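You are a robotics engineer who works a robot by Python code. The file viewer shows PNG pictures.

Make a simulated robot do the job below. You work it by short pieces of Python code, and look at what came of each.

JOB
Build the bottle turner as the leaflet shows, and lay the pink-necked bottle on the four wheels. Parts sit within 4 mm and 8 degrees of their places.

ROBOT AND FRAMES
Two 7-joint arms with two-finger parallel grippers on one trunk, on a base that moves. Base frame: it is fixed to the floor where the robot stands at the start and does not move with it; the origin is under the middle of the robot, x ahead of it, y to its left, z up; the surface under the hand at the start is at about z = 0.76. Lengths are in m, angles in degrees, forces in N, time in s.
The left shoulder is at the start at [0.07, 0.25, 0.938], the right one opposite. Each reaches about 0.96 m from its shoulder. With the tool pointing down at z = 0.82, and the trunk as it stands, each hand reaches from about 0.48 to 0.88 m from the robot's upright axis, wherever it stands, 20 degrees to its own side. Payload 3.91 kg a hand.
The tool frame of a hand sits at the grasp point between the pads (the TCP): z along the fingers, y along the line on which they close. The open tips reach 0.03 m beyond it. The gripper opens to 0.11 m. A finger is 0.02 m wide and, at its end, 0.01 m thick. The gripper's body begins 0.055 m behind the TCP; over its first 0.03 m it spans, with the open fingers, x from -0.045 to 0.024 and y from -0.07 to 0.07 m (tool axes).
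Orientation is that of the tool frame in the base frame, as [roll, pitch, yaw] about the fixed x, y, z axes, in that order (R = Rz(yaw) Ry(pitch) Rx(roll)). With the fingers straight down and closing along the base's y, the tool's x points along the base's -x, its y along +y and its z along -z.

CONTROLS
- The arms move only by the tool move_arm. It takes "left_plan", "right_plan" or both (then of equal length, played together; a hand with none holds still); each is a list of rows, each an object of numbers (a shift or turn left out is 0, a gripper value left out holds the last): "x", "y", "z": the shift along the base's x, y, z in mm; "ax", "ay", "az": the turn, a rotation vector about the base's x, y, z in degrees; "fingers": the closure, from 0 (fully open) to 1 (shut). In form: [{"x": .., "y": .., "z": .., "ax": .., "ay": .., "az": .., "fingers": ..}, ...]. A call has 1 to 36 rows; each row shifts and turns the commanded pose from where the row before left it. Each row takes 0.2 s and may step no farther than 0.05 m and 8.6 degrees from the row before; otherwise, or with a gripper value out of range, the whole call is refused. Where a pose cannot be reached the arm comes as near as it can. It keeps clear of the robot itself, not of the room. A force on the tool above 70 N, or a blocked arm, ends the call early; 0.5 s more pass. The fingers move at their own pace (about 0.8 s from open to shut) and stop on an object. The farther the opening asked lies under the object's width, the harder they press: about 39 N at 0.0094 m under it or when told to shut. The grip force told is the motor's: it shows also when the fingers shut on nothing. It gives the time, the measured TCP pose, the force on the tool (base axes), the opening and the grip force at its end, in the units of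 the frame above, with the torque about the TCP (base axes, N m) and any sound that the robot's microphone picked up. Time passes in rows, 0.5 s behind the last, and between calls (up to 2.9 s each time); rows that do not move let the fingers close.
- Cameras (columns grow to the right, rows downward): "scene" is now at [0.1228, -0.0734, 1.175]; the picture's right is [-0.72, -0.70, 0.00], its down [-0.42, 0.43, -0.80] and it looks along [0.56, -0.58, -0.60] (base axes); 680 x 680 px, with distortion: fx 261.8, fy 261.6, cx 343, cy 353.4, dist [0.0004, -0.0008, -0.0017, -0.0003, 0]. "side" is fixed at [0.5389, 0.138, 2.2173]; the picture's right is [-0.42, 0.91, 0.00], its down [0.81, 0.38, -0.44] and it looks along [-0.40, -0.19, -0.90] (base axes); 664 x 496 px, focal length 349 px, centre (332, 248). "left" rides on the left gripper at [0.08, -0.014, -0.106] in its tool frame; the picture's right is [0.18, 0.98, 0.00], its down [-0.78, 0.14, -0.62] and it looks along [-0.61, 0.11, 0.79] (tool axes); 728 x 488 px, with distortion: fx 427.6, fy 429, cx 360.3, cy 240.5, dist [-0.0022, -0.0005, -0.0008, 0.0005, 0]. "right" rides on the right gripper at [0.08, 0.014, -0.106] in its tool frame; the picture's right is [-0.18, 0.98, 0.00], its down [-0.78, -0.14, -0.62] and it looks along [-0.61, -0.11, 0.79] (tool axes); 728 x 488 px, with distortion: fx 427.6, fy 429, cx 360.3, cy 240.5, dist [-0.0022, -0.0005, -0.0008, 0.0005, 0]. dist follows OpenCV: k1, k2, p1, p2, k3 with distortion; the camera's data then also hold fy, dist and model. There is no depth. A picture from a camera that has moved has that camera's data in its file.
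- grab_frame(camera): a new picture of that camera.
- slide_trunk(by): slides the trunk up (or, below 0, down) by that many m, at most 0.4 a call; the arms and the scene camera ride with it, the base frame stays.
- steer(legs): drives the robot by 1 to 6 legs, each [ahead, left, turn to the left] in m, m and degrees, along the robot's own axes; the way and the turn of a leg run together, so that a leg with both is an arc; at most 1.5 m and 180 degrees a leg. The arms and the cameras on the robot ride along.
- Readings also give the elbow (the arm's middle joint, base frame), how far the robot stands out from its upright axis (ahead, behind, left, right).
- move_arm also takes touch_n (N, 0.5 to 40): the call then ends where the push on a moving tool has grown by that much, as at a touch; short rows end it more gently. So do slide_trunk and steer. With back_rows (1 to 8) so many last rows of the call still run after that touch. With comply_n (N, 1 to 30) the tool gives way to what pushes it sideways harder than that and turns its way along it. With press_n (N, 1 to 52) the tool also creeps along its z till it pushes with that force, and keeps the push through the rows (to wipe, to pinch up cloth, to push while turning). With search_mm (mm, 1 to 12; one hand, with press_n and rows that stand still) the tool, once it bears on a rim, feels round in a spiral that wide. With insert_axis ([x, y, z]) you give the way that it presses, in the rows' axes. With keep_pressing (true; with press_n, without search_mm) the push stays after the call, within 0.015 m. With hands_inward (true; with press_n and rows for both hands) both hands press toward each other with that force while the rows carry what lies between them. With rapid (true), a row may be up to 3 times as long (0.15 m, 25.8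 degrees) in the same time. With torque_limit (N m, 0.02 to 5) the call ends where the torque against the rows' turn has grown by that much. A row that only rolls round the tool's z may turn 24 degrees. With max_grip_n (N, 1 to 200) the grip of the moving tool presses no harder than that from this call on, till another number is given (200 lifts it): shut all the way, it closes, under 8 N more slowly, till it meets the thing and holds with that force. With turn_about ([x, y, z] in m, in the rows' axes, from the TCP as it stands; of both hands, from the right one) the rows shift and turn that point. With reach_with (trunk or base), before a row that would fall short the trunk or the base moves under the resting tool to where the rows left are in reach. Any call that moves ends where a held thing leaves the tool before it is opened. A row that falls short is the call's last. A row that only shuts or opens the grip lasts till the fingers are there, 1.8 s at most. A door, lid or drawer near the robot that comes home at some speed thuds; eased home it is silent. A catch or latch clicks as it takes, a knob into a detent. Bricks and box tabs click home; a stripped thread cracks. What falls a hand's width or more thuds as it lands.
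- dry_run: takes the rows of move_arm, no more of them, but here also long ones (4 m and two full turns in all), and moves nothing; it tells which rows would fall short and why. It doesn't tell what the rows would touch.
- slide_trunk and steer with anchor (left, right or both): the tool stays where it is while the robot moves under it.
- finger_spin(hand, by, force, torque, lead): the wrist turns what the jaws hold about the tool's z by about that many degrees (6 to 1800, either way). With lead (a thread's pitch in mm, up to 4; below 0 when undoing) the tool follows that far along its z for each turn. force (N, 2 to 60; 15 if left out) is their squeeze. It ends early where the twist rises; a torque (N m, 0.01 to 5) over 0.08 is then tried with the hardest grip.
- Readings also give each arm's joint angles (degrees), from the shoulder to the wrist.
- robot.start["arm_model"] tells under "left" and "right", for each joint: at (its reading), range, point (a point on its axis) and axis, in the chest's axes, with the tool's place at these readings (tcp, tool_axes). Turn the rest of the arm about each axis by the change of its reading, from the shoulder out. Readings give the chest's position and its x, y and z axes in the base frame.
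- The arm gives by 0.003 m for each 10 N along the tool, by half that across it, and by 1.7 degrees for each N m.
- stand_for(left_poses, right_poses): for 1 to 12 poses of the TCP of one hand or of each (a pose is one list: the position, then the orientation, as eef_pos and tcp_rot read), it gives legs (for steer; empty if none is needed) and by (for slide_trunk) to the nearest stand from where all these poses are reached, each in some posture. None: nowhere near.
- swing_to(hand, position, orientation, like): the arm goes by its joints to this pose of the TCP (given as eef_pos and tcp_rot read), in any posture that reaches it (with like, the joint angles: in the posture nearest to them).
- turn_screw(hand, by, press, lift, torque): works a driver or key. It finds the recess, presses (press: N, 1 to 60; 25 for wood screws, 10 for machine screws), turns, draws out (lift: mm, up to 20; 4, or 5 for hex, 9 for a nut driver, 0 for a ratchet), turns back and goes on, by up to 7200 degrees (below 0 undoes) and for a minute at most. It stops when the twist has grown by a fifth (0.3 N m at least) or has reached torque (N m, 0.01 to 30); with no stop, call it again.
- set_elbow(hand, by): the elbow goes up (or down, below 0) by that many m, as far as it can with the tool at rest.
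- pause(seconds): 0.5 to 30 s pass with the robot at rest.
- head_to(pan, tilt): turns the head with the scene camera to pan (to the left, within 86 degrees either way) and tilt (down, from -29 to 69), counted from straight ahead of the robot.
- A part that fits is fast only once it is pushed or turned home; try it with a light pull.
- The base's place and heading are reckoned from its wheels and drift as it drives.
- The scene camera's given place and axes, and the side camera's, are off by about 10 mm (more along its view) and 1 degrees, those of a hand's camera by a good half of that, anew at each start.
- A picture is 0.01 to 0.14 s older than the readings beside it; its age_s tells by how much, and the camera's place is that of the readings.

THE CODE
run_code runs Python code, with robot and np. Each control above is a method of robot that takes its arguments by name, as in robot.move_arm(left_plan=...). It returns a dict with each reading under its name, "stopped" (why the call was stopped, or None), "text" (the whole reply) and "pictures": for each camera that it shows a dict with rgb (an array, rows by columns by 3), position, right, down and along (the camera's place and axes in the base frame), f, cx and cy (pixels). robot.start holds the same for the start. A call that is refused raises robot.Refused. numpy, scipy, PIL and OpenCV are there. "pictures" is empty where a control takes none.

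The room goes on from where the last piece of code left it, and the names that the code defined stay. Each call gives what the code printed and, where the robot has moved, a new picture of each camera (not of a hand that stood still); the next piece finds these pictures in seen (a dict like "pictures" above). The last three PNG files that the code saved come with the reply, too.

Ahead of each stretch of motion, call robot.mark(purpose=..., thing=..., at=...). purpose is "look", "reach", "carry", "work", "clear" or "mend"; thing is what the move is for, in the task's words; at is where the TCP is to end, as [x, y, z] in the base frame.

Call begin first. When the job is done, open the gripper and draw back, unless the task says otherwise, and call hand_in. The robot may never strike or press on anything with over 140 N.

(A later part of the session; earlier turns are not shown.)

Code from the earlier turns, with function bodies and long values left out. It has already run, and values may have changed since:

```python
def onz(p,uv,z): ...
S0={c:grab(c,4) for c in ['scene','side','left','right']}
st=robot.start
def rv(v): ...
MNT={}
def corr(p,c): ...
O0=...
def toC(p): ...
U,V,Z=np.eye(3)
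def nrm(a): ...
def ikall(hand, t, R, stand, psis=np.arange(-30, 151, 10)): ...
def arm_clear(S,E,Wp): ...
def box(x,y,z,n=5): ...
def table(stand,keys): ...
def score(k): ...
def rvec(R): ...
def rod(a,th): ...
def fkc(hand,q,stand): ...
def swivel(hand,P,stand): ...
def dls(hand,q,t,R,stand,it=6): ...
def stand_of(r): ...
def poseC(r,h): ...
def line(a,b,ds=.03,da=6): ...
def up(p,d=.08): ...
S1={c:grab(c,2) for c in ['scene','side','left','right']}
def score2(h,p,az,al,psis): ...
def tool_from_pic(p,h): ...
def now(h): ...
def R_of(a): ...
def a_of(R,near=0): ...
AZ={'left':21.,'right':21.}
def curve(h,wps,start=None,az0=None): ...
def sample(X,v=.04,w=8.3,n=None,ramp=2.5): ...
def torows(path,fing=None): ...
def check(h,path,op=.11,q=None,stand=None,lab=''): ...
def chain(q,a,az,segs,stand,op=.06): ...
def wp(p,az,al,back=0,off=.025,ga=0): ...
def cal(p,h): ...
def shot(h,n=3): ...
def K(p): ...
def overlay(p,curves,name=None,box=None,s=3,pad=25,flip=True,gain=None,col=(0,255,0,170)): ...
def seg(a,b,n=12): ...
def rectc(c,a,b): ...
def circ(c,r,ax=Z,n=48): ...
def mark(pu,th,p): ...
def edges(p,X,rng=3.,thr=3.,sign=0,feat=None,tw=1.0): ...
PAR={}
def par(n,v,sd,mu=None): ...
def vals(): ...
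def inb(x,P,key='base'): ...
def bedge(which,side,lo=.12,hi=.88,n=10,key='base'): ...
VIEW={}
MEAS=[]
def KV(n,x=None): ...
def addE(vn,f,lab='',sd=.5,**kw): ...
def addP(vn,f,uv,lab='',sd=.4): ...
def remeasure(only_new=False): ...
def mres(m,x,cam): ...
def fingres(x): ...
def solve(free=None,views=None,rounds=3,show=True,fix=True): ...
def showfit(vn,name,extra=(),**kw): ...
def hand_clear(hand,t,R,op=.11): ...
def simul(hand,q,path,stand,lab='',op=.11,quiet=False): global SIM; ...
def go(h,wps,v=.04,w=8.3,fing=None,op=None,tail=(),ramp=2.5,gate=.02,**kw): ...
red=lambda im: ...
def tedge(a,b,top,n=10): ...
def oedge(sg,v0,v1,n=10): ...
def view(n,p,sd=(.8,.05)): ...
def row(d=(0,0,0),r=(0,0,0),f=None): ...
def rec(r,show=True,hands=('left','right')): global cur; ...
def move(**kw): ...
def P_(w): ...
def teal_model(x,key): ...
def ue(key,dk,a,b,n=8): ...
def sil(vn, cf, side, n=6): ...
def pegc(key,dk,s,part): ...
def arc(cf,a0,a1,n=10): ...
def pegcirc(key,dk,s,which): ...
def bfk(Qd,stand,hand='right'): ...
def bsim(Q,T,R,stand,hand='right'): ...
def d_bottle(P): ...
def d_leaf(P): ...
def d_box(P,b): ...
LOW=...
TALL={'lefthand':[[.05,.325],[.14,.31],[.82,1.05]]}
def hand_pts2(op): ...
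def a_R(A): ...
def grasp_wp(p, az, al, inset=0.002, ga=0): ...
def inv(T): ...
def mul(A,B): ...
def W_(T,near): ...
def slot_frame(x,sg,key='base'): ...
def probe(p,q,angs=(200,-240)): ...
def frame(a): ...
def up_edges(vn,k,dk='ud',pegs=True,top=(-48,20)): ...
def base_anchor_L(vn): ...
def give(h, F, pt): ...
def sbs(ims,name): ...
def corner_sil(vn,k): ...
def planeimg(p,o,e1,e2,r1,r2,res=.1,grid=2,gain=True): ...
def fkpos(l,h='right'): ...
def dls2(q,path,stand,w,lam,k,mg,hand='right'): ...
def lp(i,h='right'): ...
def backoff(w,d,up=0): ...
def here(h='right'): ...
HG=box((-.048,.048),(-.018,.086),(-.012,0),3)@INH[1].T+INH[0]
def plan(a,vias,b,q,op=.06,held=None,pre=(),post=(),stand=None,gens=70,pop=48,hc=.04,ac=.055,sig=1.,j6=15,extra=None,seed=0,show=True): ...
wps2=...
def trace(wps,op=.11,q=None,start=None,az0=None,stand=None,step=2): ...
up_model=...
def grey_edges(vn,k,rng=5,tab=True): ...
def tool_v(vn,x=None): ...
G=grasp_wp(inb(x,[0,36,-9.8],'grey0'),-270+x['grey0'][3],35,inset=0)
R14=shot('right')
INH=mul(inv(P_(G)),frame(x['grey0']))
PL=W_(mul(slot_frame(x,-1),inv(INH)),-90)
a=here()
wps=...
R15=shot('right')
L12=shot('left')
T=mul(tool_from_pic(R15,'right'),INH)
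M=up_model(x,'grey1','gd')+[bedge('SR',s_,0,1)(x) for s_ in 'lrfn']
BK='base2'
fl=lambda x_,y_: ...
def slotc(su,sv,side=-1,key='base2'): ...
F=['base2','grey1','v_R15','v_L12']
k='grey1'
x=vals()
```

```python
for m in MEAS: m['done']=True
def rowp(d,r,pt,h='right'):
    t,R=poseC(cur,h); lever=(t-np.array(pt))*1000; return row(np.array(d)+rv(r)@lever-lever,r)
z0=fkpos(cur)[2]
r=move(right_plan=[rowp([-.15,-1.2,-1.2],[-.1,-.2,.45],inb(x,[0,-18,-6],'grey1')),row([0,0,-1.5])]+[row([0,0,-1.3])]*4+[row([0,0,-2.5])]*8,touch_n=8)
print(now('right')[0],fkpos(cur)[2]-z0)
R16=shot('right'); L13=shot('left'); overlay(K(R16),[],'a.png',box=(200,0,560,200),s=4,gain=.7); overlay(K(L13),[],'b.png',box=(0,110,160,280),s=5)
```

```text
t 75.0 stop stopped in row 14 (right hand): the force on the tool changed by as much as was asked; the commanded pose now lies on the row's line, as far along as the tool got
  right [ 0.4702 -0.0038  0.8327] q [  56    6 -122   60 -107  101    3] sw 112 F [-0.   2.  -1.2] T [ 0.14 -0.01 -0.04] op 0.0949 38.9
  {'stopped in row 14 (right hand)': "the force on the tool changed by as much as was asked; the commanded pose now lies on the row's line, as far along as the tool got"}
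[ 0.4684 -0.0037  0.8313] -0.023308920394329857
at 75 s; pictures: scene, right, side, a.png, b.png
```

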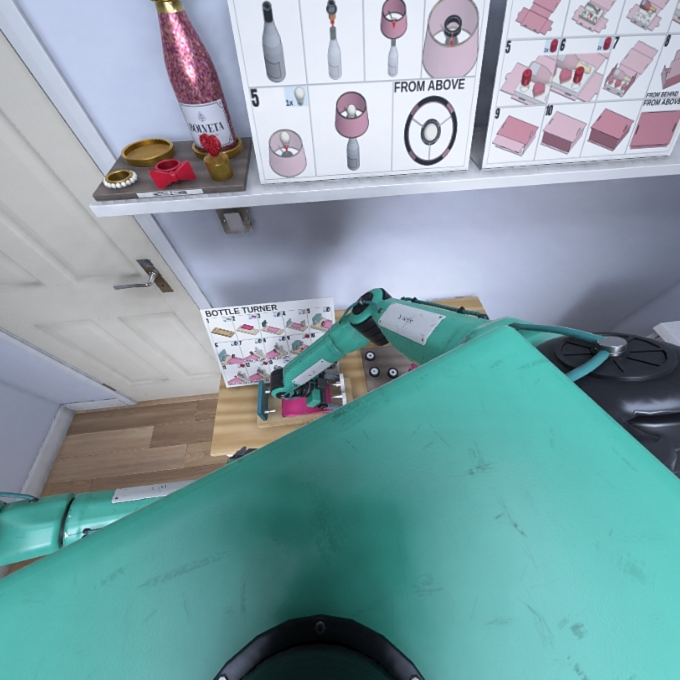

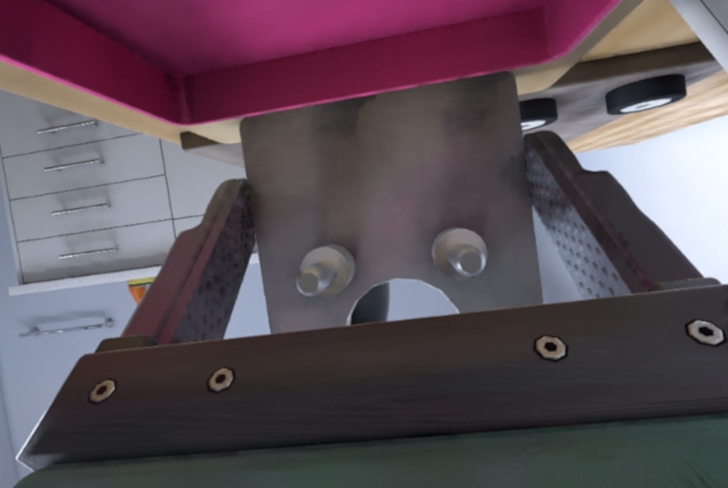

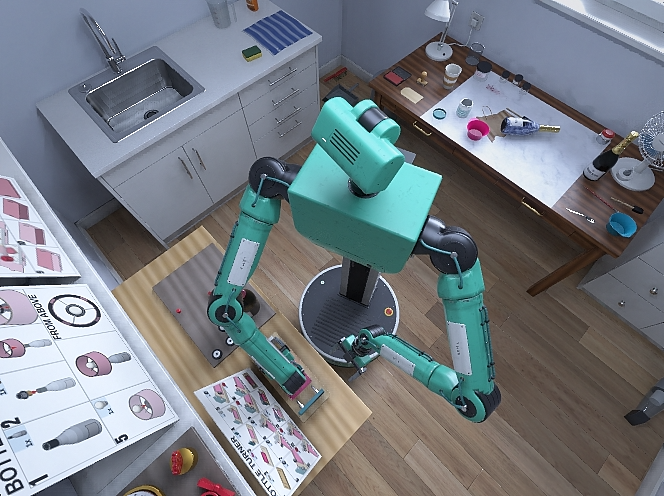

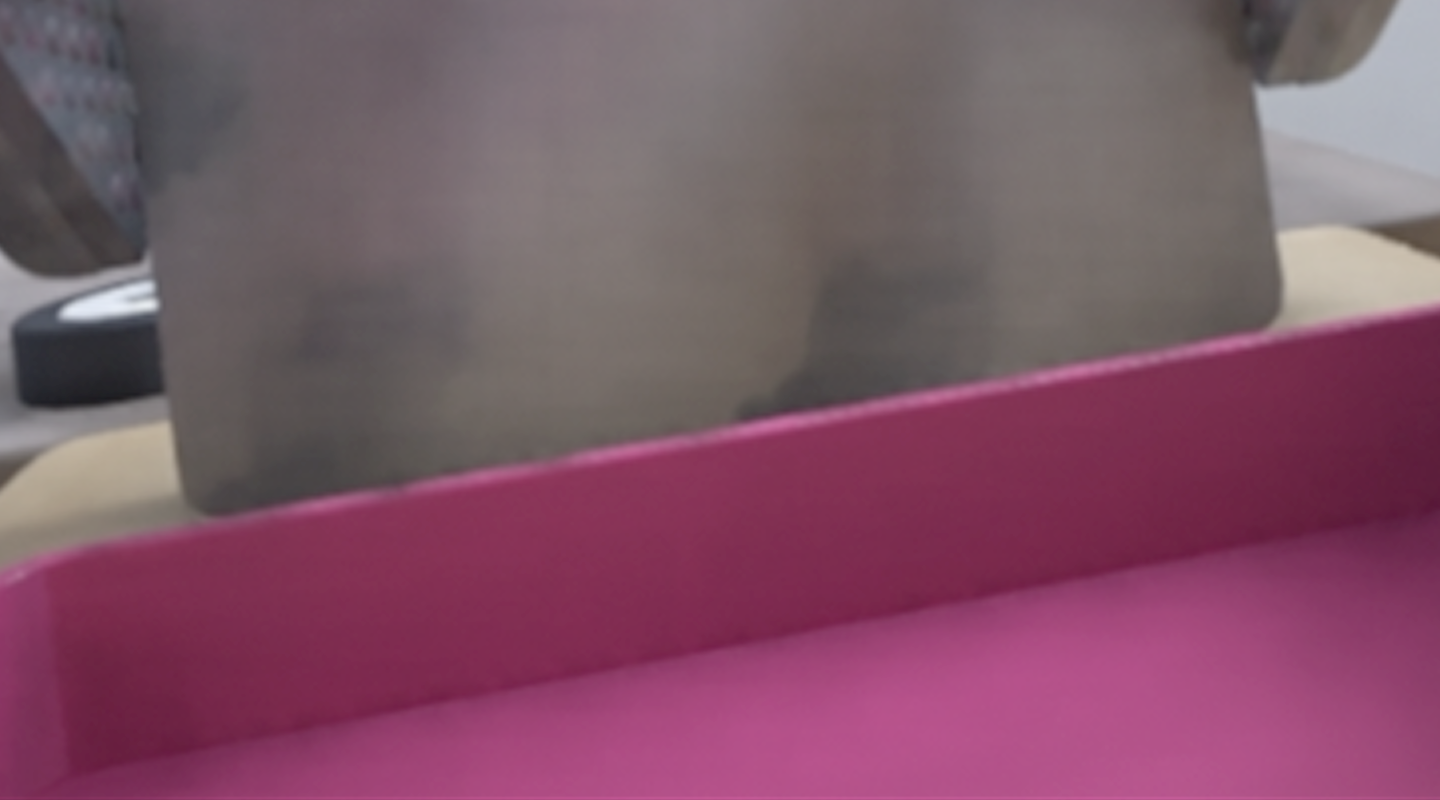

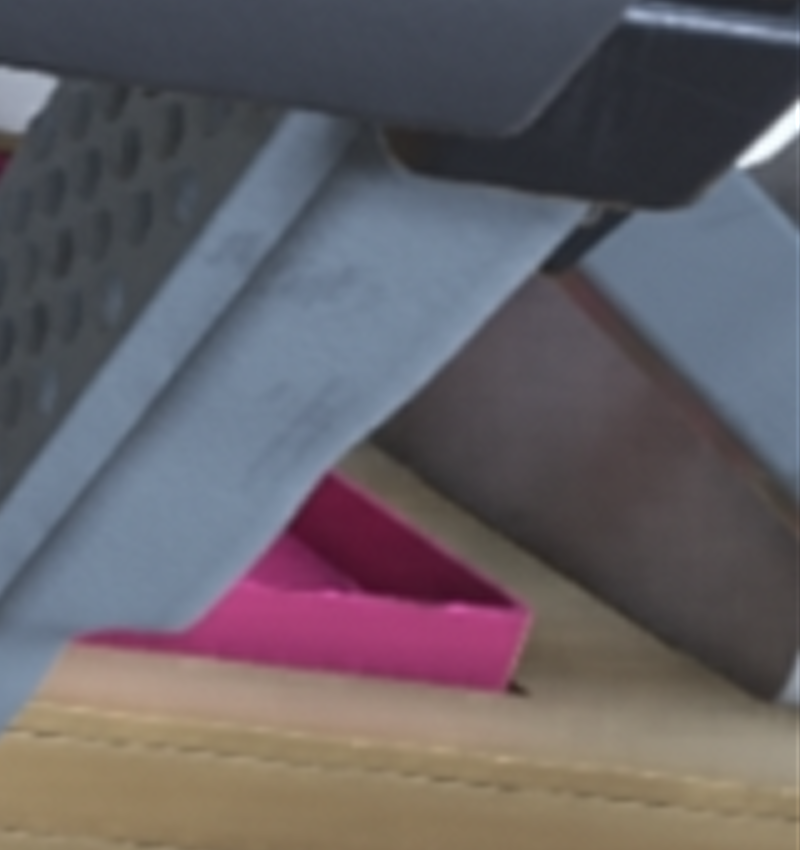

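```python
mark('work','grey upright',PL)
d=np.array([0,.6,-11.]); a=np.array([1.25,0,0])
r=move(right_plan=[row(d/5,a/5)]*5+[{},{}]); L14=shot('left')
r=move(right_plan=[row((-d+[0,.4,1.2])/4,-a/4)]*4+[{},{},{}]); L15=shot('left')
sbs([overlay(K(l),[],box=(0,120,100,220),s=5,gain=.7) for l in (L13,L14,L15)],'a.png')
```

```text
t 76.4 stop None
  right [ 0.4679 -0.0021  0.8311] q [  55    4 -122   58 -106  101    2] sw 112 F [-1.8 -4.3 34.4] T [-0.86  0.23 -0.01] op 0.0949 38.9
t 77.9 stop None
  right [ 0.4677 -0.0039  0.8351] q [  56    6 -122   61 -106  101    4] sw 112 F [ 0.5  1.4 -1.3] T [ 0.15 -0.05  0.01] op 0.0949 38.8
at 78 s; pictures: scene, side, a.png
```

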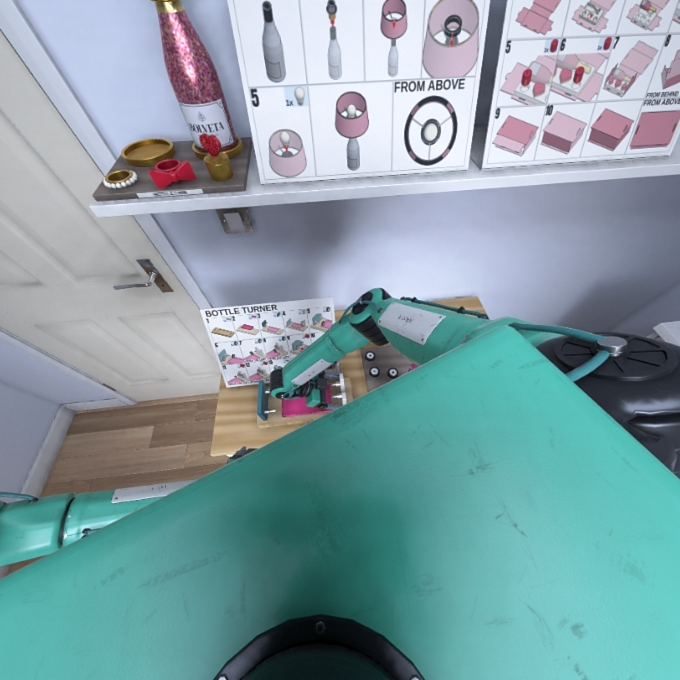

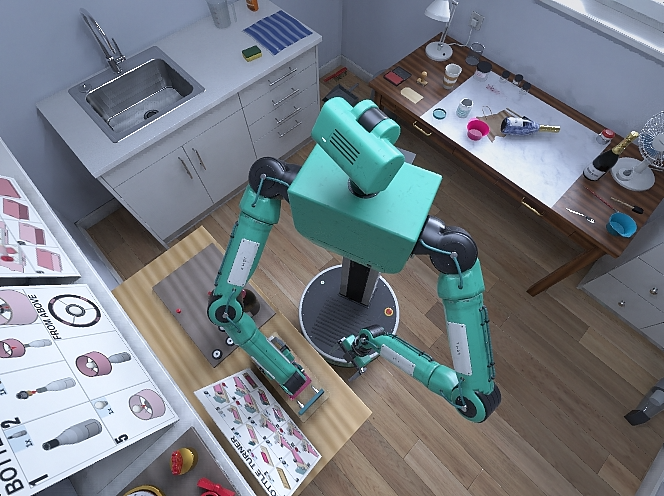

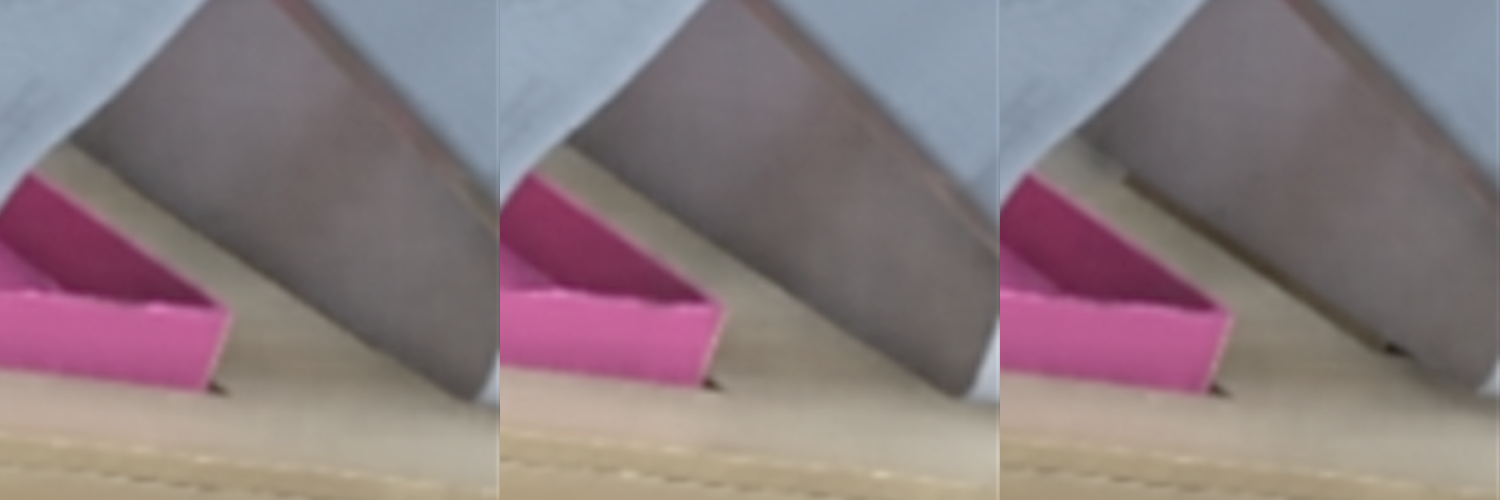

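```python
r=move(right_plan=[row([0,.4,-1.6]),row([0,0,-1.4]),{},row(f=0)]); HELD=None
R17=shot('right'); view('R17',R17)
par('wd',[13.2,4.3,20,12],np.array([.7,.4,.05,.5]))
def hub(key,i=0): return lambda x: (np.array(x[key][:3])*1e-3,U*x['wd'][i]*1e-3,V*x['wd'][i]*1e-3)
for n,c in dict(W1=(622,-151.6),W2=(552.7,-155.8),W3=(539.6,-223.3),W4=(468,-324.5)).items():
    if n!='W4': c=onz(KV('R0'),O0['right'][n],.782)[:2]*1000
    else: c=onz(KV('R13'),(618.5,91),.782)[:2]*1000
    par(n,np.r_[c,782],np.array([3,3,.5])); vn='R13' if n=='W4' else 'R0'
    addE(vn,arc(hub(n),0,345,24),n); addE(vn,arc(hub(n,1),0,330,12),n+'h',rng=2)
addE('R13',arc(hub('W4',2),130,230,10),'W4o',rng=2)
solve(free=['W1','W2','W3','W4','wd'],views=['R0','R13'])
showfit('R13','a.png',box=(550,30,690,160),s=6,gain=.7)
TALL['grey']=[[.419,.517],[-.036,.014],[.7,.87]]
x=vals(); a=here(); G=grasp_wp(np.r_[x['W3'][:2]*1e-3,.772],-155,-40,inset=.0005); H=backoff(G,.035,.015); print(G)
wps,qe=plan(a,[[.49,-.02,.94,-100,-42],[.55,-.14,.92,-125,-35]],H,cur['right_joint angles'],op=.11,pre=[a+[0,.025,.06,0,0,0]],j6=40,ac=.05,gens=50)
```

```text
t 79.1 stop None
  right [ 0.4671 -0.0035  0.8311] q [  56    5 -122   59 -107  101    3] sw 112 F [0.3 0.1 1.5] T [-0.01  0.03  0.  ] op 0.11 0.0
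W1 [ 623.23 -151.33  782.04] +- [0.26 0.21 0.49]
W2 [ 553.47 -155.4   782.03] +- [0.18 0.19 0.49]
W3 [ 540.62 -222.74  781.92] +- [0.16 0.13 0.49]
W4 [ 468.74 -324.67  781.39] +- [0.24 0.1  0.44]
wd [12.96  4.22 19.94 12.  ] +- [0.04 0.05 0.04 0.5 ]
R0:W1[24] -0.2/0.2; R0:W1h[12] 0.2/0.1; R0:W2[24] -0.1/0.1; R0:W2h[12] 0.1/0.1; R0:W3[24] 0.1/0.1; R0:W3h[12] 0.1/0.1; R13:W4[24] -0.0/1.0; R13:W4h[11] -0.2/0.1; R13:W4o[10] 0.4/0.1
[   0.5517   -0.2176    0.8009 -155.      -40.        0.    ]
len 20.3 bend 0.8 bottle 0.050 leaf 0.046 {'teal': 0.014, 'grey': 0.008} arm [0.072 0.072 0.072] err 0.000 dq 8 j3min -122
   end [  54.   39. -101.   58.  -85.   85.   15.] sw 104
   end [  57.   39. -108.   58.  -81.   82.   15.] sw 110
   end [ 50.  40. -94.  58. -90.  87.  16.] sw 99
cost 54.0
[[   0.467    0.021    0.89   -90.     -55.527    0.242]
 [   0.503    0.067    0.888 -120.972  -12.439  -12.372]
 [   0.531   -0.143    0.916 -121.238  -12.266  -12.169]
 [   0.572   -0.208    0.843 -155.     -40.       0.   ]]
at 79 s; pictures: scene, right, side, a.png
```

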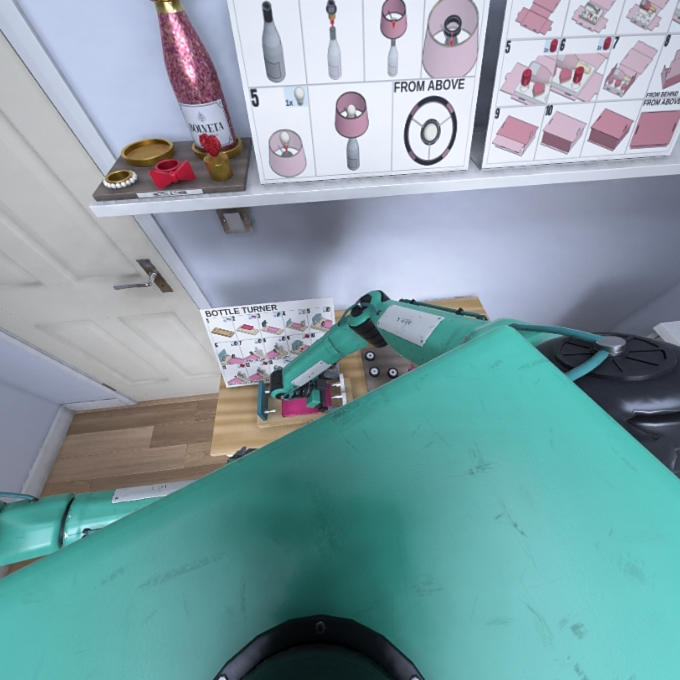

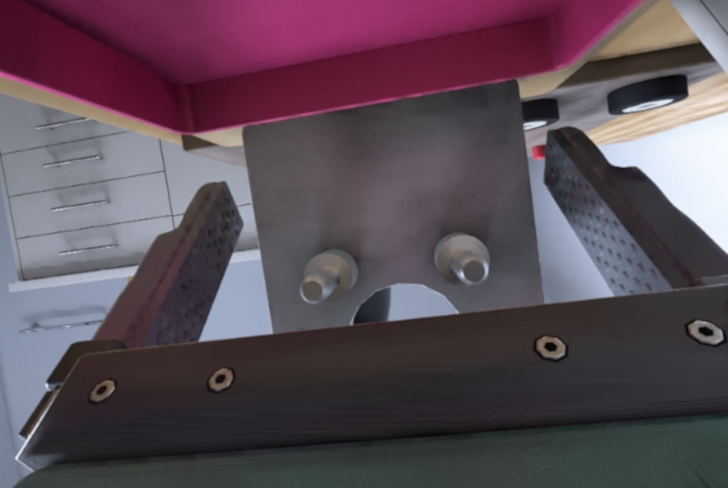

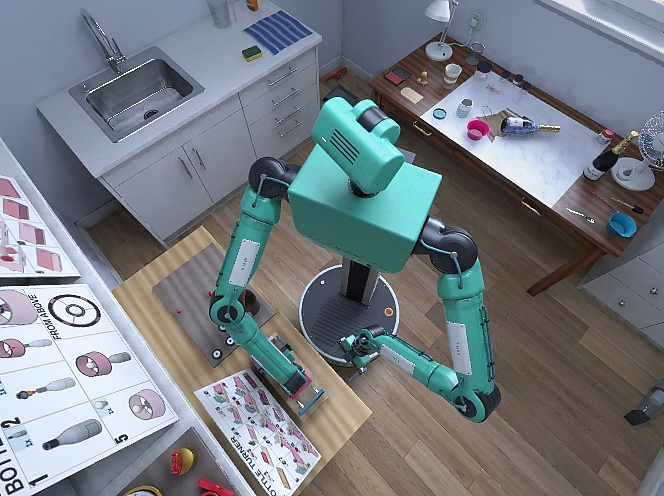

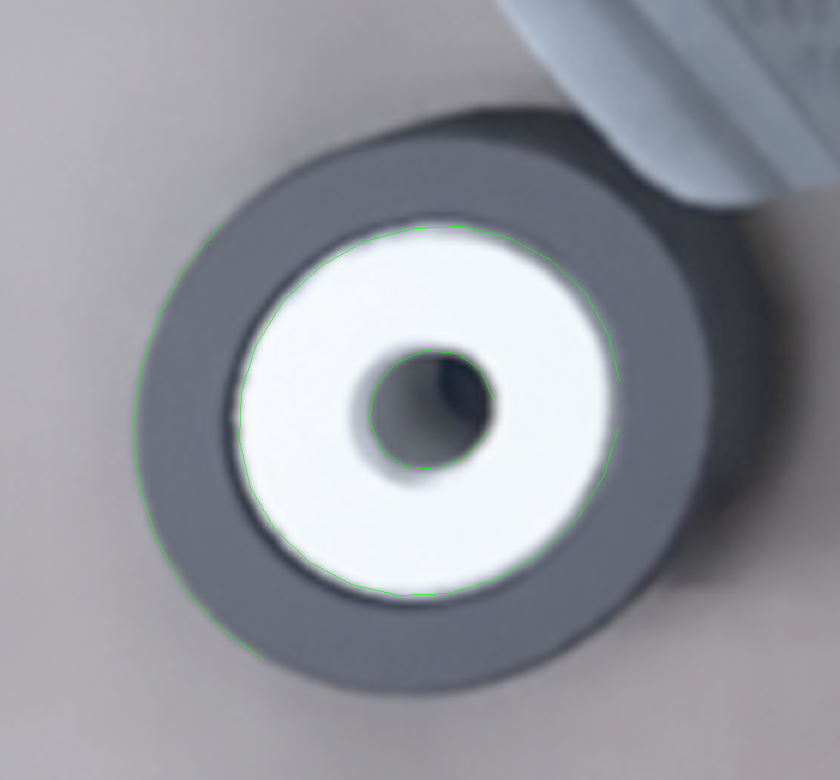

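```python
TALL.update(teal=[[.41,.527],[.231,.246],[.7,.864]],tealp=[[.412,.525],[.194,.232],[.7,.836]],grey=[[.419,.517],[-.036,-.022],[.7,.87]],greyp=[[.438,.498],[-.022,.014],[.7,.85]])
wps,qe=plan(a,[[.50,-.05,.94,-108,-35],[.555,-.16,.90,-135,-33]],H,cur['right_joint angles'],op=.11,pre=[a+[0,.014,.06,0,3,0]],j6=40,ac=.05,gens=50,sig=.6)
qg=check('right',line(P_(H),P_(G)),q=qe,op=.06)
def peg(x,sg,far,z,key='base2'):
    dk='ud' if sg>0 else 'gd'; t,R=slot_frame(x,sg,key); return t+R@np.array([sg*far*x[dk][2],x[dk][3],z])*1e-3
def place_wp(pt_tool,target,az,al,ga=0): return np.r_[target-R_of([az,al,ga])@pt_tool,az,al,ga]
x=vals(); lead=mul(inv(P_(G)),(np.r_[x['W3'][:2]*1e-3,.770],np.eye(3)))[0]; PH=place_wp(lead,peg(x,1,-1,35.6+5),-90.1,50); print(lead,PH)
HW=np.vstack([circ(lead+R_of(G[3:]).T@Z*.006,.021,R_of(G[3:]).T@Z,n=6)])
wps2,qe2=plan(G,[[.56,-.16,.92,-115,5,-5],[.50,-.02,.96,-100,35,-12],[.45,.09,.92,-98,47,-15]],PH,qg,op=.045,held=HW,pre=[G+[0,0,.03,0,0,0]],post=[PH+[0,-.02,.018,0,0,0]],j6=-15,ac=.05,gens=80)
```

```text
len 19.3 bend 0.8 bottle 0.068 leaf 0.047 {'grey': 0.006} arm [0.072 0.072 0.072] err 0.000 dq 7 j3min -122
   end [  54.   39. -102.   58.  -85.   84.   15.] sw 105
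   end [  57.   38. -109.   58.  -80.   81.   15.] sw 111
   end [ 51.  40. -95.  58. -90.  87.  16.] sw 99
cost 29.9
[[   0.467    0.01     0.89   -90.     -52.527    0.242]
 [   0.475    0.026    0.928 -139.374   -6.826   -7.622]
 [   0.566   -0.193    0.883 -139.923   -7.04    -7.133]
 [   0.572   -0.208    0.843 -155.     -40.       0.   ]]
r n=1    [  50   37 -103   54  -85   80   13] sw 107 arm 0.076 hand 0.058@0 err 0.000
[0.0105 0.     0.0316] [  0.4319   0.1605   0.828  -90.1     50.       0.    ]
len 27.3 bend 1.7 bottle 0.060 leaf 0.031 {'grey': 0.001, 'leaf': 0.009} arm [0.017 0.021 0.013] err 0.045 dq 25 j3min -139
   end [  62.   18. -136.   83.  -59.  -21.  -48.] sw 126
   end [  64.   17. -139.   83.  -59.  -23.  -45.] sw 129
   end [  61.   20. -133.   83.  -58.  -19.  -51.] sw 122
cost 105.2
[[   0.552   -0.218    0.831 -155.     -40.       0.   ]
 [   0.549   -0.11     0.892 -110.948    1.523    8.253]
 [   0.535   -0.03     0.934  -93.558   41.594  -16.318]
 [   0.46     0.082    0.907 -115.865   52.143  -11.641]
 [   0.432    0.141    0.846  -90.1     50.       0.   ]
 [   0.432    0.161    0.828  -90.1     50.       0.   ]]
at 79 s; pictures: none, as the robot has not moved
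```

```python
def place2(pt_tool,target,al,beta,yaw=-.1):
    R=rv([0,0,yaw])@rv([0,beta,0])@R_of([-90,al,0]); return np.r_[target-R@pt_tool,a_of(R,-90)]
def leadpt(alp,inset=.0005,h=.002):
    g_=grasp_wp([0,0,h],0,alp,inset); return mul(inv(P_(g_)),(np.zeros(3),np.eye(3)))[0]
sd_=stand_of(cur)
for far in (-1,1):
  for al in (40,45,50):
    for be in (-25,0,15,30):
        w=place2(leadpt(al-90),peg(x,1,far,35),al,be); Pp=hand_pts2(.05)@R_of(w[3:]).T+w[:3]; s='far%+d al%d be%+3d leaf %.3f low %.3f '%(far,al,be,d_leaf(Pp).min(),d_box(Pp,LOW['tray']).min())
        for so in ikall('right',*P_(w),sd_,psis=[95,105,115]):
            if so[1][5]>0 or abs(so[1][4])<16: s+='| %d: %4d %3d %4d %.3f '%(so[0],*so[1][4:],arm_clear(*so[2:]))
        print(s)
t,R=poseC(st,'right'); hb=box((.062,.112),(-.008,.036),(-.147,-.097),2)@R.T+t
E_=[(0,1),(0,2),(1,3),(2,3),(4,5),(4,6),(5,7),(6,7),(0,4),(1,5),(2,6),(3,7)]
S1['scene']['hand']='scene'
sbs([overlay(K(S_['scene']),[hb[list(e)] for e in E_]+[[K(S0['right'])['position']]],s=8,flip=False,gain=.6,pad=12) for S_ in (S0,S1)],'a.png')
```

```text
far-1 al40 be-25 leaf 0.111 low 0.014 | 95:  163  38   51 -0.004 | 105:  161  40   62 0.027 | 115:  160  42   72 0.057 
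far-1 al40 be +0 leaf 0.097 low 0.008 | 95: -150  19   24 0.015 | 105:   15 -16 -133 0.043 | 115:   -1 -15 -107 0.070 
far-1 al40 be+15 leaf 0.083 low -0.001 | 95:  -93  17  -21 0.023 | 105:  -85  11  -22 0.051 | 115:  -67   4  -33 0.076 
far-1 al40 be+30 leaf 0.072 low -0.004 | 95:  -55  28  -49 0.028 | 105:  -39  24  -59 0.054 | 115:  -18  21  -72 0.079 
far-1 al45 be-25 leaf 0.110 low 0.014 | 95:  153  33   57 -0.016 | 105:  151  36   69 0.014 | 115:  150  39   79 0.042 
far-1 al45 be +0 leaf 0.093 low 0.007 | 95: -160  12   32 0.002 | 105:   -4 -12 -115 0.029 | 115:  153  13   94 0.056 
far-1 al45 be+15 leaf 0.080 low -0.002 | 95:  -81  12  -35 0.011 | 105:  -61   6  -48 0.037 | 115:   23   3 -125 0.062 
far-1 al45 be+30 leaf 0.072 low -0.003 | 95:  -45  25  -60 0.015 | 105:  -26  21  -72 0.041 | 115:   -3  20  -88 0.066 
far-1 al50 be-25 leaf 0.109 low 0.013 | 95:  141  28   67 -0.026 | 105:  139  33   78 0.001 | 115:  139  37   87 0.028 
far-1 al50 be +0 leaf 0.088 low 0.006 | 95:   -1  -7 -127 -0.011 | 105:  141   9   96 0.015 | 115:  126  14  118 0.042 
far-1 al50 be+15 leaf 0.078 low -0.001 | 95:  -54   9  -63 -0.002 | 105:   -1   5 -109 0.023 | 115:   53   8 -156 0.048 
far-1 al50 be+30 leaf 0.072 low -0.003 | 95:  -32  23  -73 0.002 | 105:  -11  21  -88 0.027 | 115:   12  21 -105 0.052 
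far+1 al40 be-25 leaf 0.048 low -0.004 | 95:  -10 -28 -134 0.008 | 105:  -15 -30 -121 0.038 | 115:  160  32   71 0.064 
far+1 al40 be +0 leaf 0.035 low 0.008 | 95: -119  15   -7 0.035 | 105: -126  10    7 0.062 | 115: -152   6   42 0.086 
far+1 al40 be+15 leaf 0.020 low 0.018 | 95:  -69  23  -46 0.046 | 105:  -54  18  -54 0.064 | 115:  -31  14  -69 0.064 
far+1 al40 be+30 leaf 0.010 low 0.011 | 95:  -46  38  -59 0.022 | 105:  -32  34  -66 0.022 | 115:  -17  32  -74 0.022 
far+1 al45 be-25 leaf 0.047 low -0.003 | 95:  157  23   54 -0.002 | 105:  151  26   69 0.026 | 115:  147  29   81 0.052 
far+1 al45 be +0 leaf 0.030 low 0.007 | 95: -110   9  -17 0.023 | 105: -127   4    7 0.049 | 115:  131   3  115 0.073 
far+1 al45 be+15 leaf 0.018 low 0.017 | 95:  -56  20  -60 0.034 | 105:  -36  16  -73 0.059 | 115:   -7  13  -94 0.061 
far+1 al45 be+30 leaf 0.010 low 0.010 | 95:  -38  35  -67 0.022 | 105:  -23  32  -75 0.022 | 115:   -7  31  -84 0.022 
far+1 al50 be-25 leaf 0.047 low -0.001 | 95:  140  18   69 -0.012 | 105:  135  23   83 0.015 | 115:  133  27   93 0.040 
far+1 al50 be +0 leaf 0.026 low 0.006 | 95:  -73   4  -56 0.012 | 105:   47   2 -169 0.037 | 115:   83   8  162 0.060 
far+1 al50 be+15 leaf 0.016 low 0.016 | 95:  -39  18  -78 0.022 | 105:  -14  16  -95 0.046 | 115:   13  16 -116 0.057 
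far+1 al50 be+30 leaf 0.010 low 0.010 | 95:  -29  33  -76 0.022 | 105:  -13  32  -85 0.022 | 115:    2  31  -94 0.022
at 79 s; pictures: a.png
```

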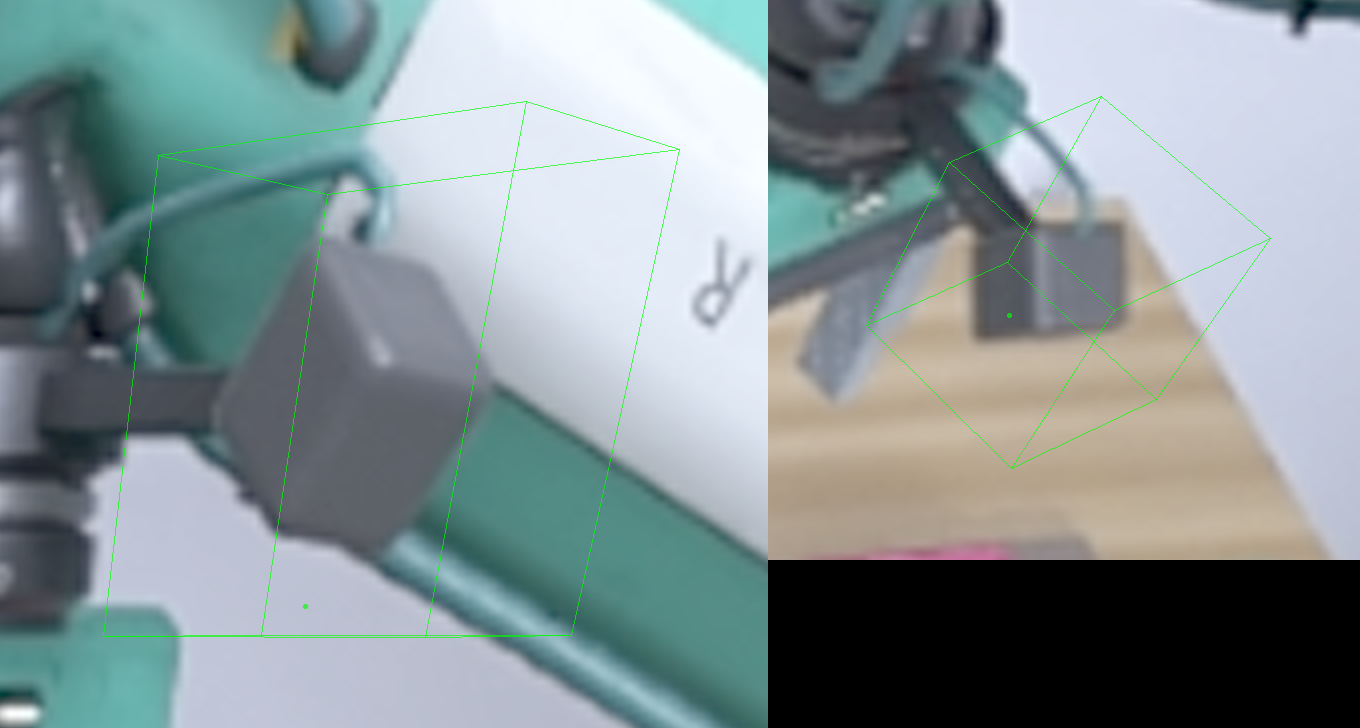

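```python
CAMBOX=box((-.016,.016),(-.016,.016),(-.017,.017),2)@MNT['right'][1].T+[.088,.016,-.121]
def hand_pts2(op):
    return np.vstack([box((-.045,.024),(-.07,.07),(-.105,-.055),3),box((-.01,.01),(-op/2-.011,op/2+.011),(-.01,.03),2),CAMBOX,circ([0,0,-.19],.052,n=6)[:6]])
def hand_pts(hand,op=0.11):
    s=np.array([1,1 if hand=='right' else -1,1])
    return np.vstack([box((-.045,.024),(-.07,.07),(-.105,-.055),7),box((-.01,.01),(op/2,op/2+.014),(-.055,.03),4),box((-.01,.01),(-op/2-.014,-op/2),(-.055,.03),4),CAMBOX*s,box((-.035,.035),(-.035,.035),(-.19,-.105),4)])
ALP=-52; lead=leadpt(ALP); axT=R_of([0,ALP,0]).T@Z; HW=np.vstack([circ(lead+axT*k,.02,axT,n=8)[:8] for k in (0,.012)])
G=grasp_wp(np.r_[x['W3'][:2]*1e-3,.772],-150,ALP,inset=.0005); H=backoff(G,.02,.03)
PH=place2(lead,peg(x,1,-1,35.6+4)+Z*.006,38,10); print(G,PH)
wps,qe=plan(a,[[.50,-.05,.94,-108,-42],[.555,-.17,.90,-135,-45]],H,cur['right_joint angles'],op=.11,pre=[a+[0,.014,.06,0,3,0]],j6=40,ac=.05,gens=40,sig=.35,hc=.035)
qg=check('right',line(P_(H),P_(G)),q=qe,op=.06)
wps2,qe2=plan(G,[[.555,-.17,.89,-125,-20,0],[.51,-.04,.93,-100,10,0],[.45,.09,.90,-85,32,5]],PH,qg,op=.04,held=HW,pre=[G+[0,0,.03,0,0,0]],post=[PH+[0,-.012,.022,0,0,0]],j6=12,ac=.05,gens=70,sig=.7)
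```

```text
[   0.5562   -0.2137    0.7979 -150.      -52.        0.    ] [  0.4351   0.1646   0.8395 -90.1     38.     -10.    ]
len 16.5 bend 0.4 bottle 0.047 leaf 0.036 {'grey': 0.005} arm [0.046 0.046 0.046] err 0.000 dq 8 j3min -122
   end [  53.   31. -104.   45.  -83.   96.    7.] sw 107
   end [  55.   30. -111.   45.  -78.   93.    6.] sw 113
   end [ 50.  31. -98.  45. -89.  98.   7.] sw 101
cost 29.2
[[   0.467    0.01     0.89   -90.     -52.527    0.242]
 [   0.475   -0.026    0.938 -137.243  -27.452   -1.245]
 [   0.544   -0.193    0.868 -137.443  -28.101   -1.29 ]
 [   0.57    -0.206    0.84  -150.     -52.       0.   ]]
r n=1    [  49   26 -105   35  -83   93    2] sw 109 arm 0.052 hand 0.057@0 err 0.000
len 22.7 bend 0.4 bottle 0.051 leaf 0.048 {} arm [0.05  0.05  0.049] err 0.000 dq 9 j3min -119
   end [  58.   23. -119.   84. -122.   11.   15.] sw 109
   end [  61.   22. -123.   84. -129.    8.   25.] sw 113
   end [  54.   25. -113.   84. -118.   14.    6.] sw 103
cost 24.1
[[   0.556   -0.214    0.828 -150.     -52.       0.   ]
 [   0.525   -0.171    0.883 -143.673  -29.486    2.618]
 [   0.479   -0.024    0.943 -126.195    2.864    6.064]
 [   0.454    0.096    0.914  -94.962   33.447   -6.892]
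 [   0.435    0.153    0.862  -90.1     38.     -10.   ]
 [   0.435    0.165    0.84   -90.1     38.     -10.   ]]
at 79 s; pictures: none, as the robot has not moved
```

```python
mark('reach','wheel',G); go('right',wps,fing={9:.49},tail=[{}]); R18=shot('right'); view('R18',R18)
def wheel_model(c,ax=Z): c=np.array(c); return [circ(c,.02,ax),circ(c-ax*.012,.02,ax),circ(c,.013,ax),circ(c,.0043,ax)]
x=vals(); overlay(KV('R18'),wheel_model(x['W3']*1e-3),'a.png',s=6,gain=.7)
```

```text
r n=19   [  53   31 -105   45  -83   96    7] sw 107 arm 0.046 hand 0.035@12 err 0.000
t 83.3 stop None
  right [ 0.5713 -0.2045  0.8395] q [  53   31 -103   44  -84   96    6] sw 106 F [-0.4  0.   0.3] T [-0.03 -0.01  0.02] op 0.0562 0.0
  at [ 0.5705 -0.2062  0.8404] [-149.74  -51.79   -0.18] off mm [ 0.7 -0.3  0.2]
at 83 s; pictures: scene, right, side, a.png
```

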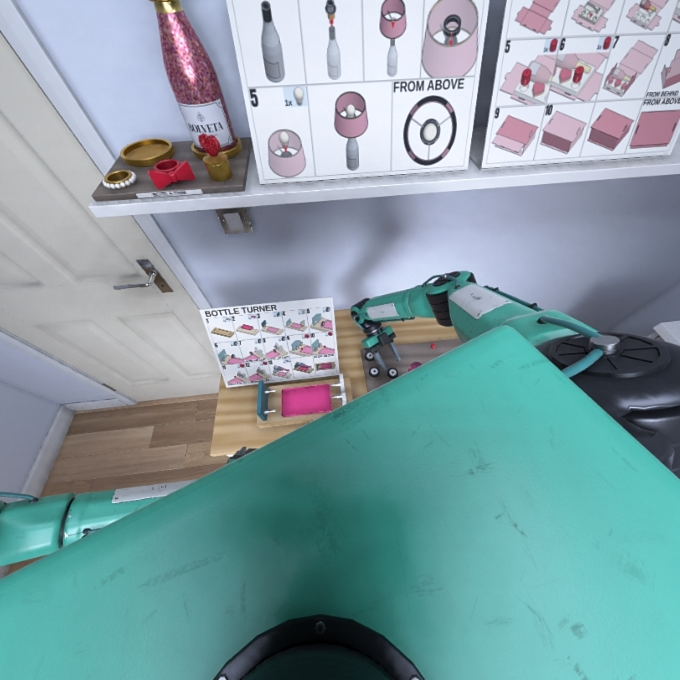

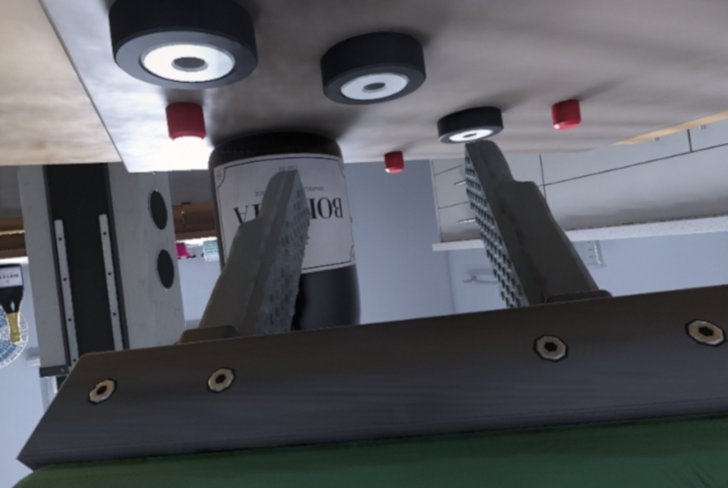

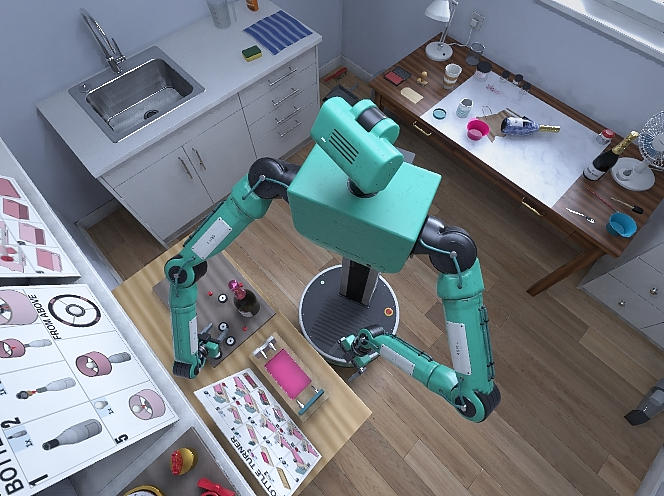

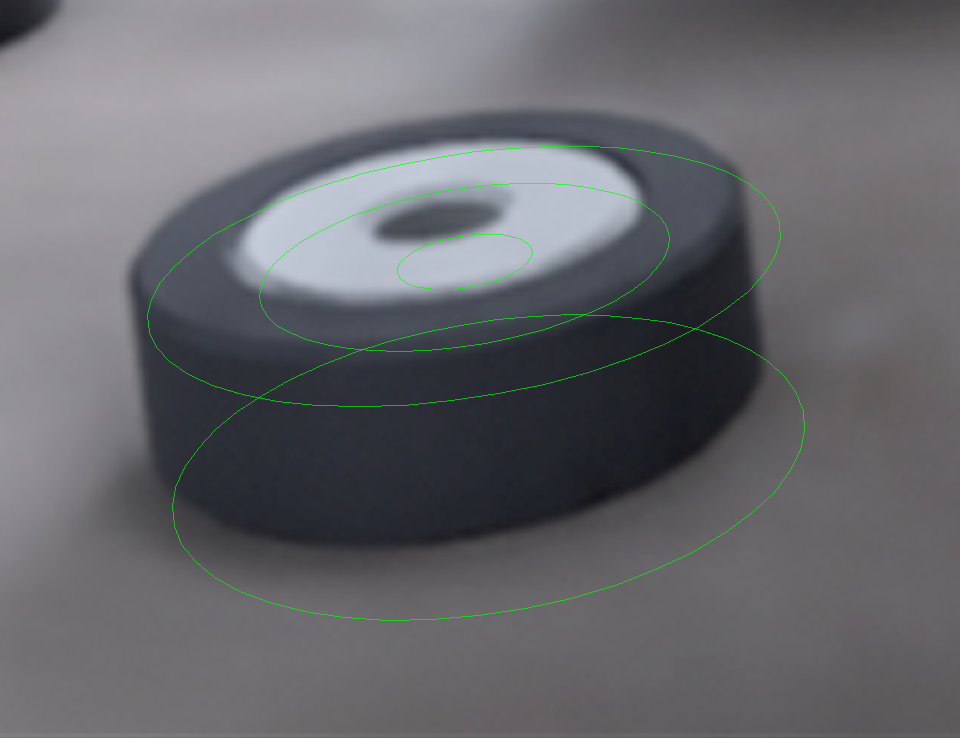

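```python
print(fkpos(cur),poseC(cur,'right')[0],cur['chest axes'])
MEAS[:]=[m for m in MEAS if not m['lab'].startswith('W')]
par('wd',[13.1,4.3,20,10,.5],np.array([.5,.4,.03,1,.3])); par('zm',[770],.4)
def rim(vn,cf,mid,half,n=12):
    # arc of circle cf(x)->(centre, axis, r); mid 0 = the side nearest the camera
    o=KV(vn)['position']; th=np.radians(np.linspace(mid-half,mid+half,n))[:,None]
    def f(x):
        c,ax,r=cf(x); d=o-c; d=nrm(d-ax*(d@ax)); return c+r*(d*np.cos(th)+np.cross(ax,d)*np.sin(th))
    return f
def flat(n,x): return np.r_[x[n][:2],x['zm'][0]]*1e-3
def wheel_meas(vn,n,rng=2.,full=True,far=True):
    top=lambda x:(flat(n,x)+Z*x['wd'][3]*1e-3,Z,x['wd'][2]*1e-3-.0003); bot=lambda x:(flat(n,x),Z,x['wd'][2]*1e-3-.0003); hb=lambda x:(flat(n,x)+Z*(x['wd'][3]-x['wd'][4])*1e-3,Z,x['wd'][0]*1e-3)
    addE(vn,rim(vn,hb,180,165 if not full else 100,16),n+'hub',rng=rng)
    if full:
        if far: addE(vn,rim(vn,top,180,75),n+'top',rng=rng)
        addE(vn,rim(vn,bot,0,70),n+'bot',rng=rng,sd=.8)
        for s in(-1,1): addE(vn,sil(vn,lambda x:(flat(n,x)+Z*.002,flat(n,x)+Z*.008,x['wd'][2]*1e-3),s,4),n+'s',rng=rng)
for n in ['W1','W2','W3','W4']:
    par(n,PAR[n][0][:2],3); wheel_meas('R13' if n=='W4' else 'R0',n,full=False)
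addE('R13',rim('R13',lambda x:(flat('W4',x)+Z*x['wd'][3]*1e-3,Z,x['wd'][2]*1e-3-.0003),180,70),'W4top',rng=3)
PAR['v_R18'][2]=np.repeat([2.5,.3],3)
for n,uv in dict(W2=(189,64),W3=(374.5,86.5),W4=(470,134)).items(): addP('R18',lambda x,n=n: flat(n,x)+Z*(x['wd'][3]-x['wd'][4])*1e-3,uv,n+'c',sd=1)
F=['W1','W2','W3','W4','wd','v_R18']; solve(free=F,views=['R0','R13','R18'],rounds=2,show=False,fix=False)
wheel_meas('R18','W2'); wheel_meas('R18','W3'); wheel_meas('R18','W4',far=False)
solve(free=F,views=['R0','R13','R18'],rounds=3)
print('tool by view',W_(tool_v('R18'),-150)); showfit('R18','a.png',s=4,gain=.7)
```

```text
[ 0.5699 -0.2058  0.8426] [ 0.5713 -0.2045  0.8395] [[1.0, -0.0001, -0.0036], [0.0001, 1.0, 0.0002], [0.0036, -0.0002, 1.0]]
W1 [ 623.45 -151.18] +- [0.21 0.21]
W2 [ 553.65 -155.17] +- [0.16 0.14]
W3 [ 540.57 -222.82] +- [0.13 0.13]
W4 [ 468.67 -324.69] +- [0.08 0.07]
wd [12.89  4.3  19.99 11.61 -0.02] +- [0.05 0.4  0.03 0.1  0.06]
v_R18 [-1.39 -1.54 -4.32 -0.01 -0.17  0.  ] +- 
R0:W1hub[16] -0.2/0.2; R0:W2hub[16] -0.1/0.2; R0:W3hub[16] 0.1/0.2; R13:W4hub[16] 0.2/0.7; R13:W4top[12] 0.0/0.3; R18:W2c[2] -0.1/0.4; R18:W3c[2] 0.1/0.3; R18:W4c[2] 0.7/0.5; R18:W2hub[16] -0.0/0.5; R18:W2top[12] -0.0/0.3; R18:W2bot[3] -0.4/0.3; R18:W2s[4] 0.0/0.1; R18:W2s[4] -0.0/0.1; R18:W3hub[16] -0.2/0.4; R18:W3top[12] -0.0/0.2; R18:W3bot[12] 0.2/0.2; R18:W3s[4] 0.0/0.1; R18:W3s[4] 0.0/0.0; R18:W4hub[16] -0.1/0.3; R18:W4bot[12] -0.2/0.1; R18:W4s[4] -0.1/0.0; R18:W4s[4] 0.1/0.1
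tool by view [   0.5738   -0.203     0.8387 -149.9124  -51.7824   -0.1805]
at 83 s; pictures: a.png
```

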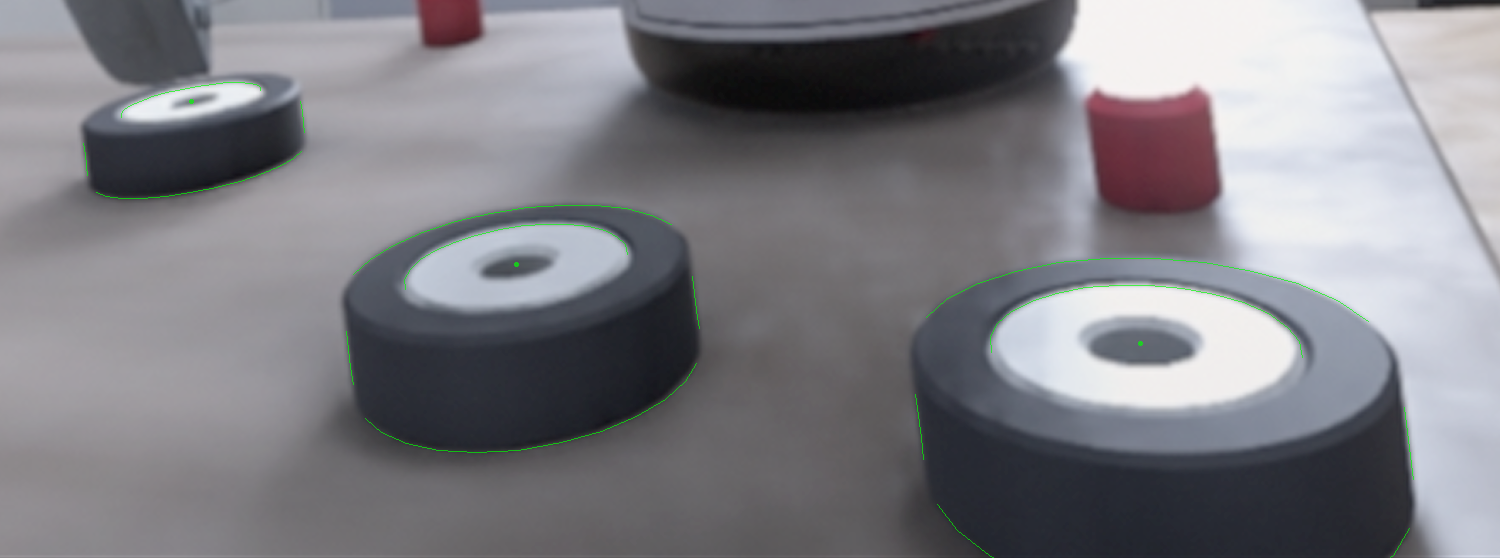

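```python
def go(h,wps,v=.04,w=8.3,fing=None,op=None,tail=(),ramp=2.5,gate=.02,start=None,**kw):
    p=sample(curve(h,wps,start),v=v,w=w,ramp=ramp); check(h,p,op or cur[h+'_opening']); rows=torows(p,fing)+list(tail)
    if min(SIM['arm'],SIM['hand'])<gate: raise RuntimeError('clearance')
    d=robot.dry_run(**{h+'_plan':rows})
    if 'every row is in reach' not in d['text']: print('NOT RUN',d['text']); raise RuntimeError('dry run')
    r=move(**{h+'_plan':rows},**kw); t,R=now(h); a=a_of(R,wps[-1][3]); AZ[h]=a[0]
    print('  at',t,a.round(2),'off mm',((t-wps[-1][:3])*1000).round(1)); return r
x=vals(); G=grasp_wp(flat('W3',x)+Z*.0022,-150,ALP,inset=.0005)
r=go('right',[G],v=.018,start=tool_v('R18'),tail=[{},dict(fingers=1.0)],max_grip_n=25)
R19=shot('right'); view('R19',R19,(2.5,.2)); overlay(KV('R19'),[],'a.png',box=(260,80,520,260),s=5,gain=.6)
```

```text
r n=5    [  48   26 -103   36  -85   93    3] sw 107 arm 0.045 hand 0.058@4 err 0.000
t 86.5 stop None
  right [ 0.5525 -0.2164  0.8004] q [  49   28 -103   38  -85   93    4] sw 107 F [ 0.1 -0.   0.4] T [0.02 0.02 0.01] op 0.0387 23.6
  at [ 0.5517 -0.2169  0.8005] [-149.88  -52.02    0.4 ] off mm [-4.4 -3.1  2.5]
at 86 s; pictures: scene, right, side, a.png
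```

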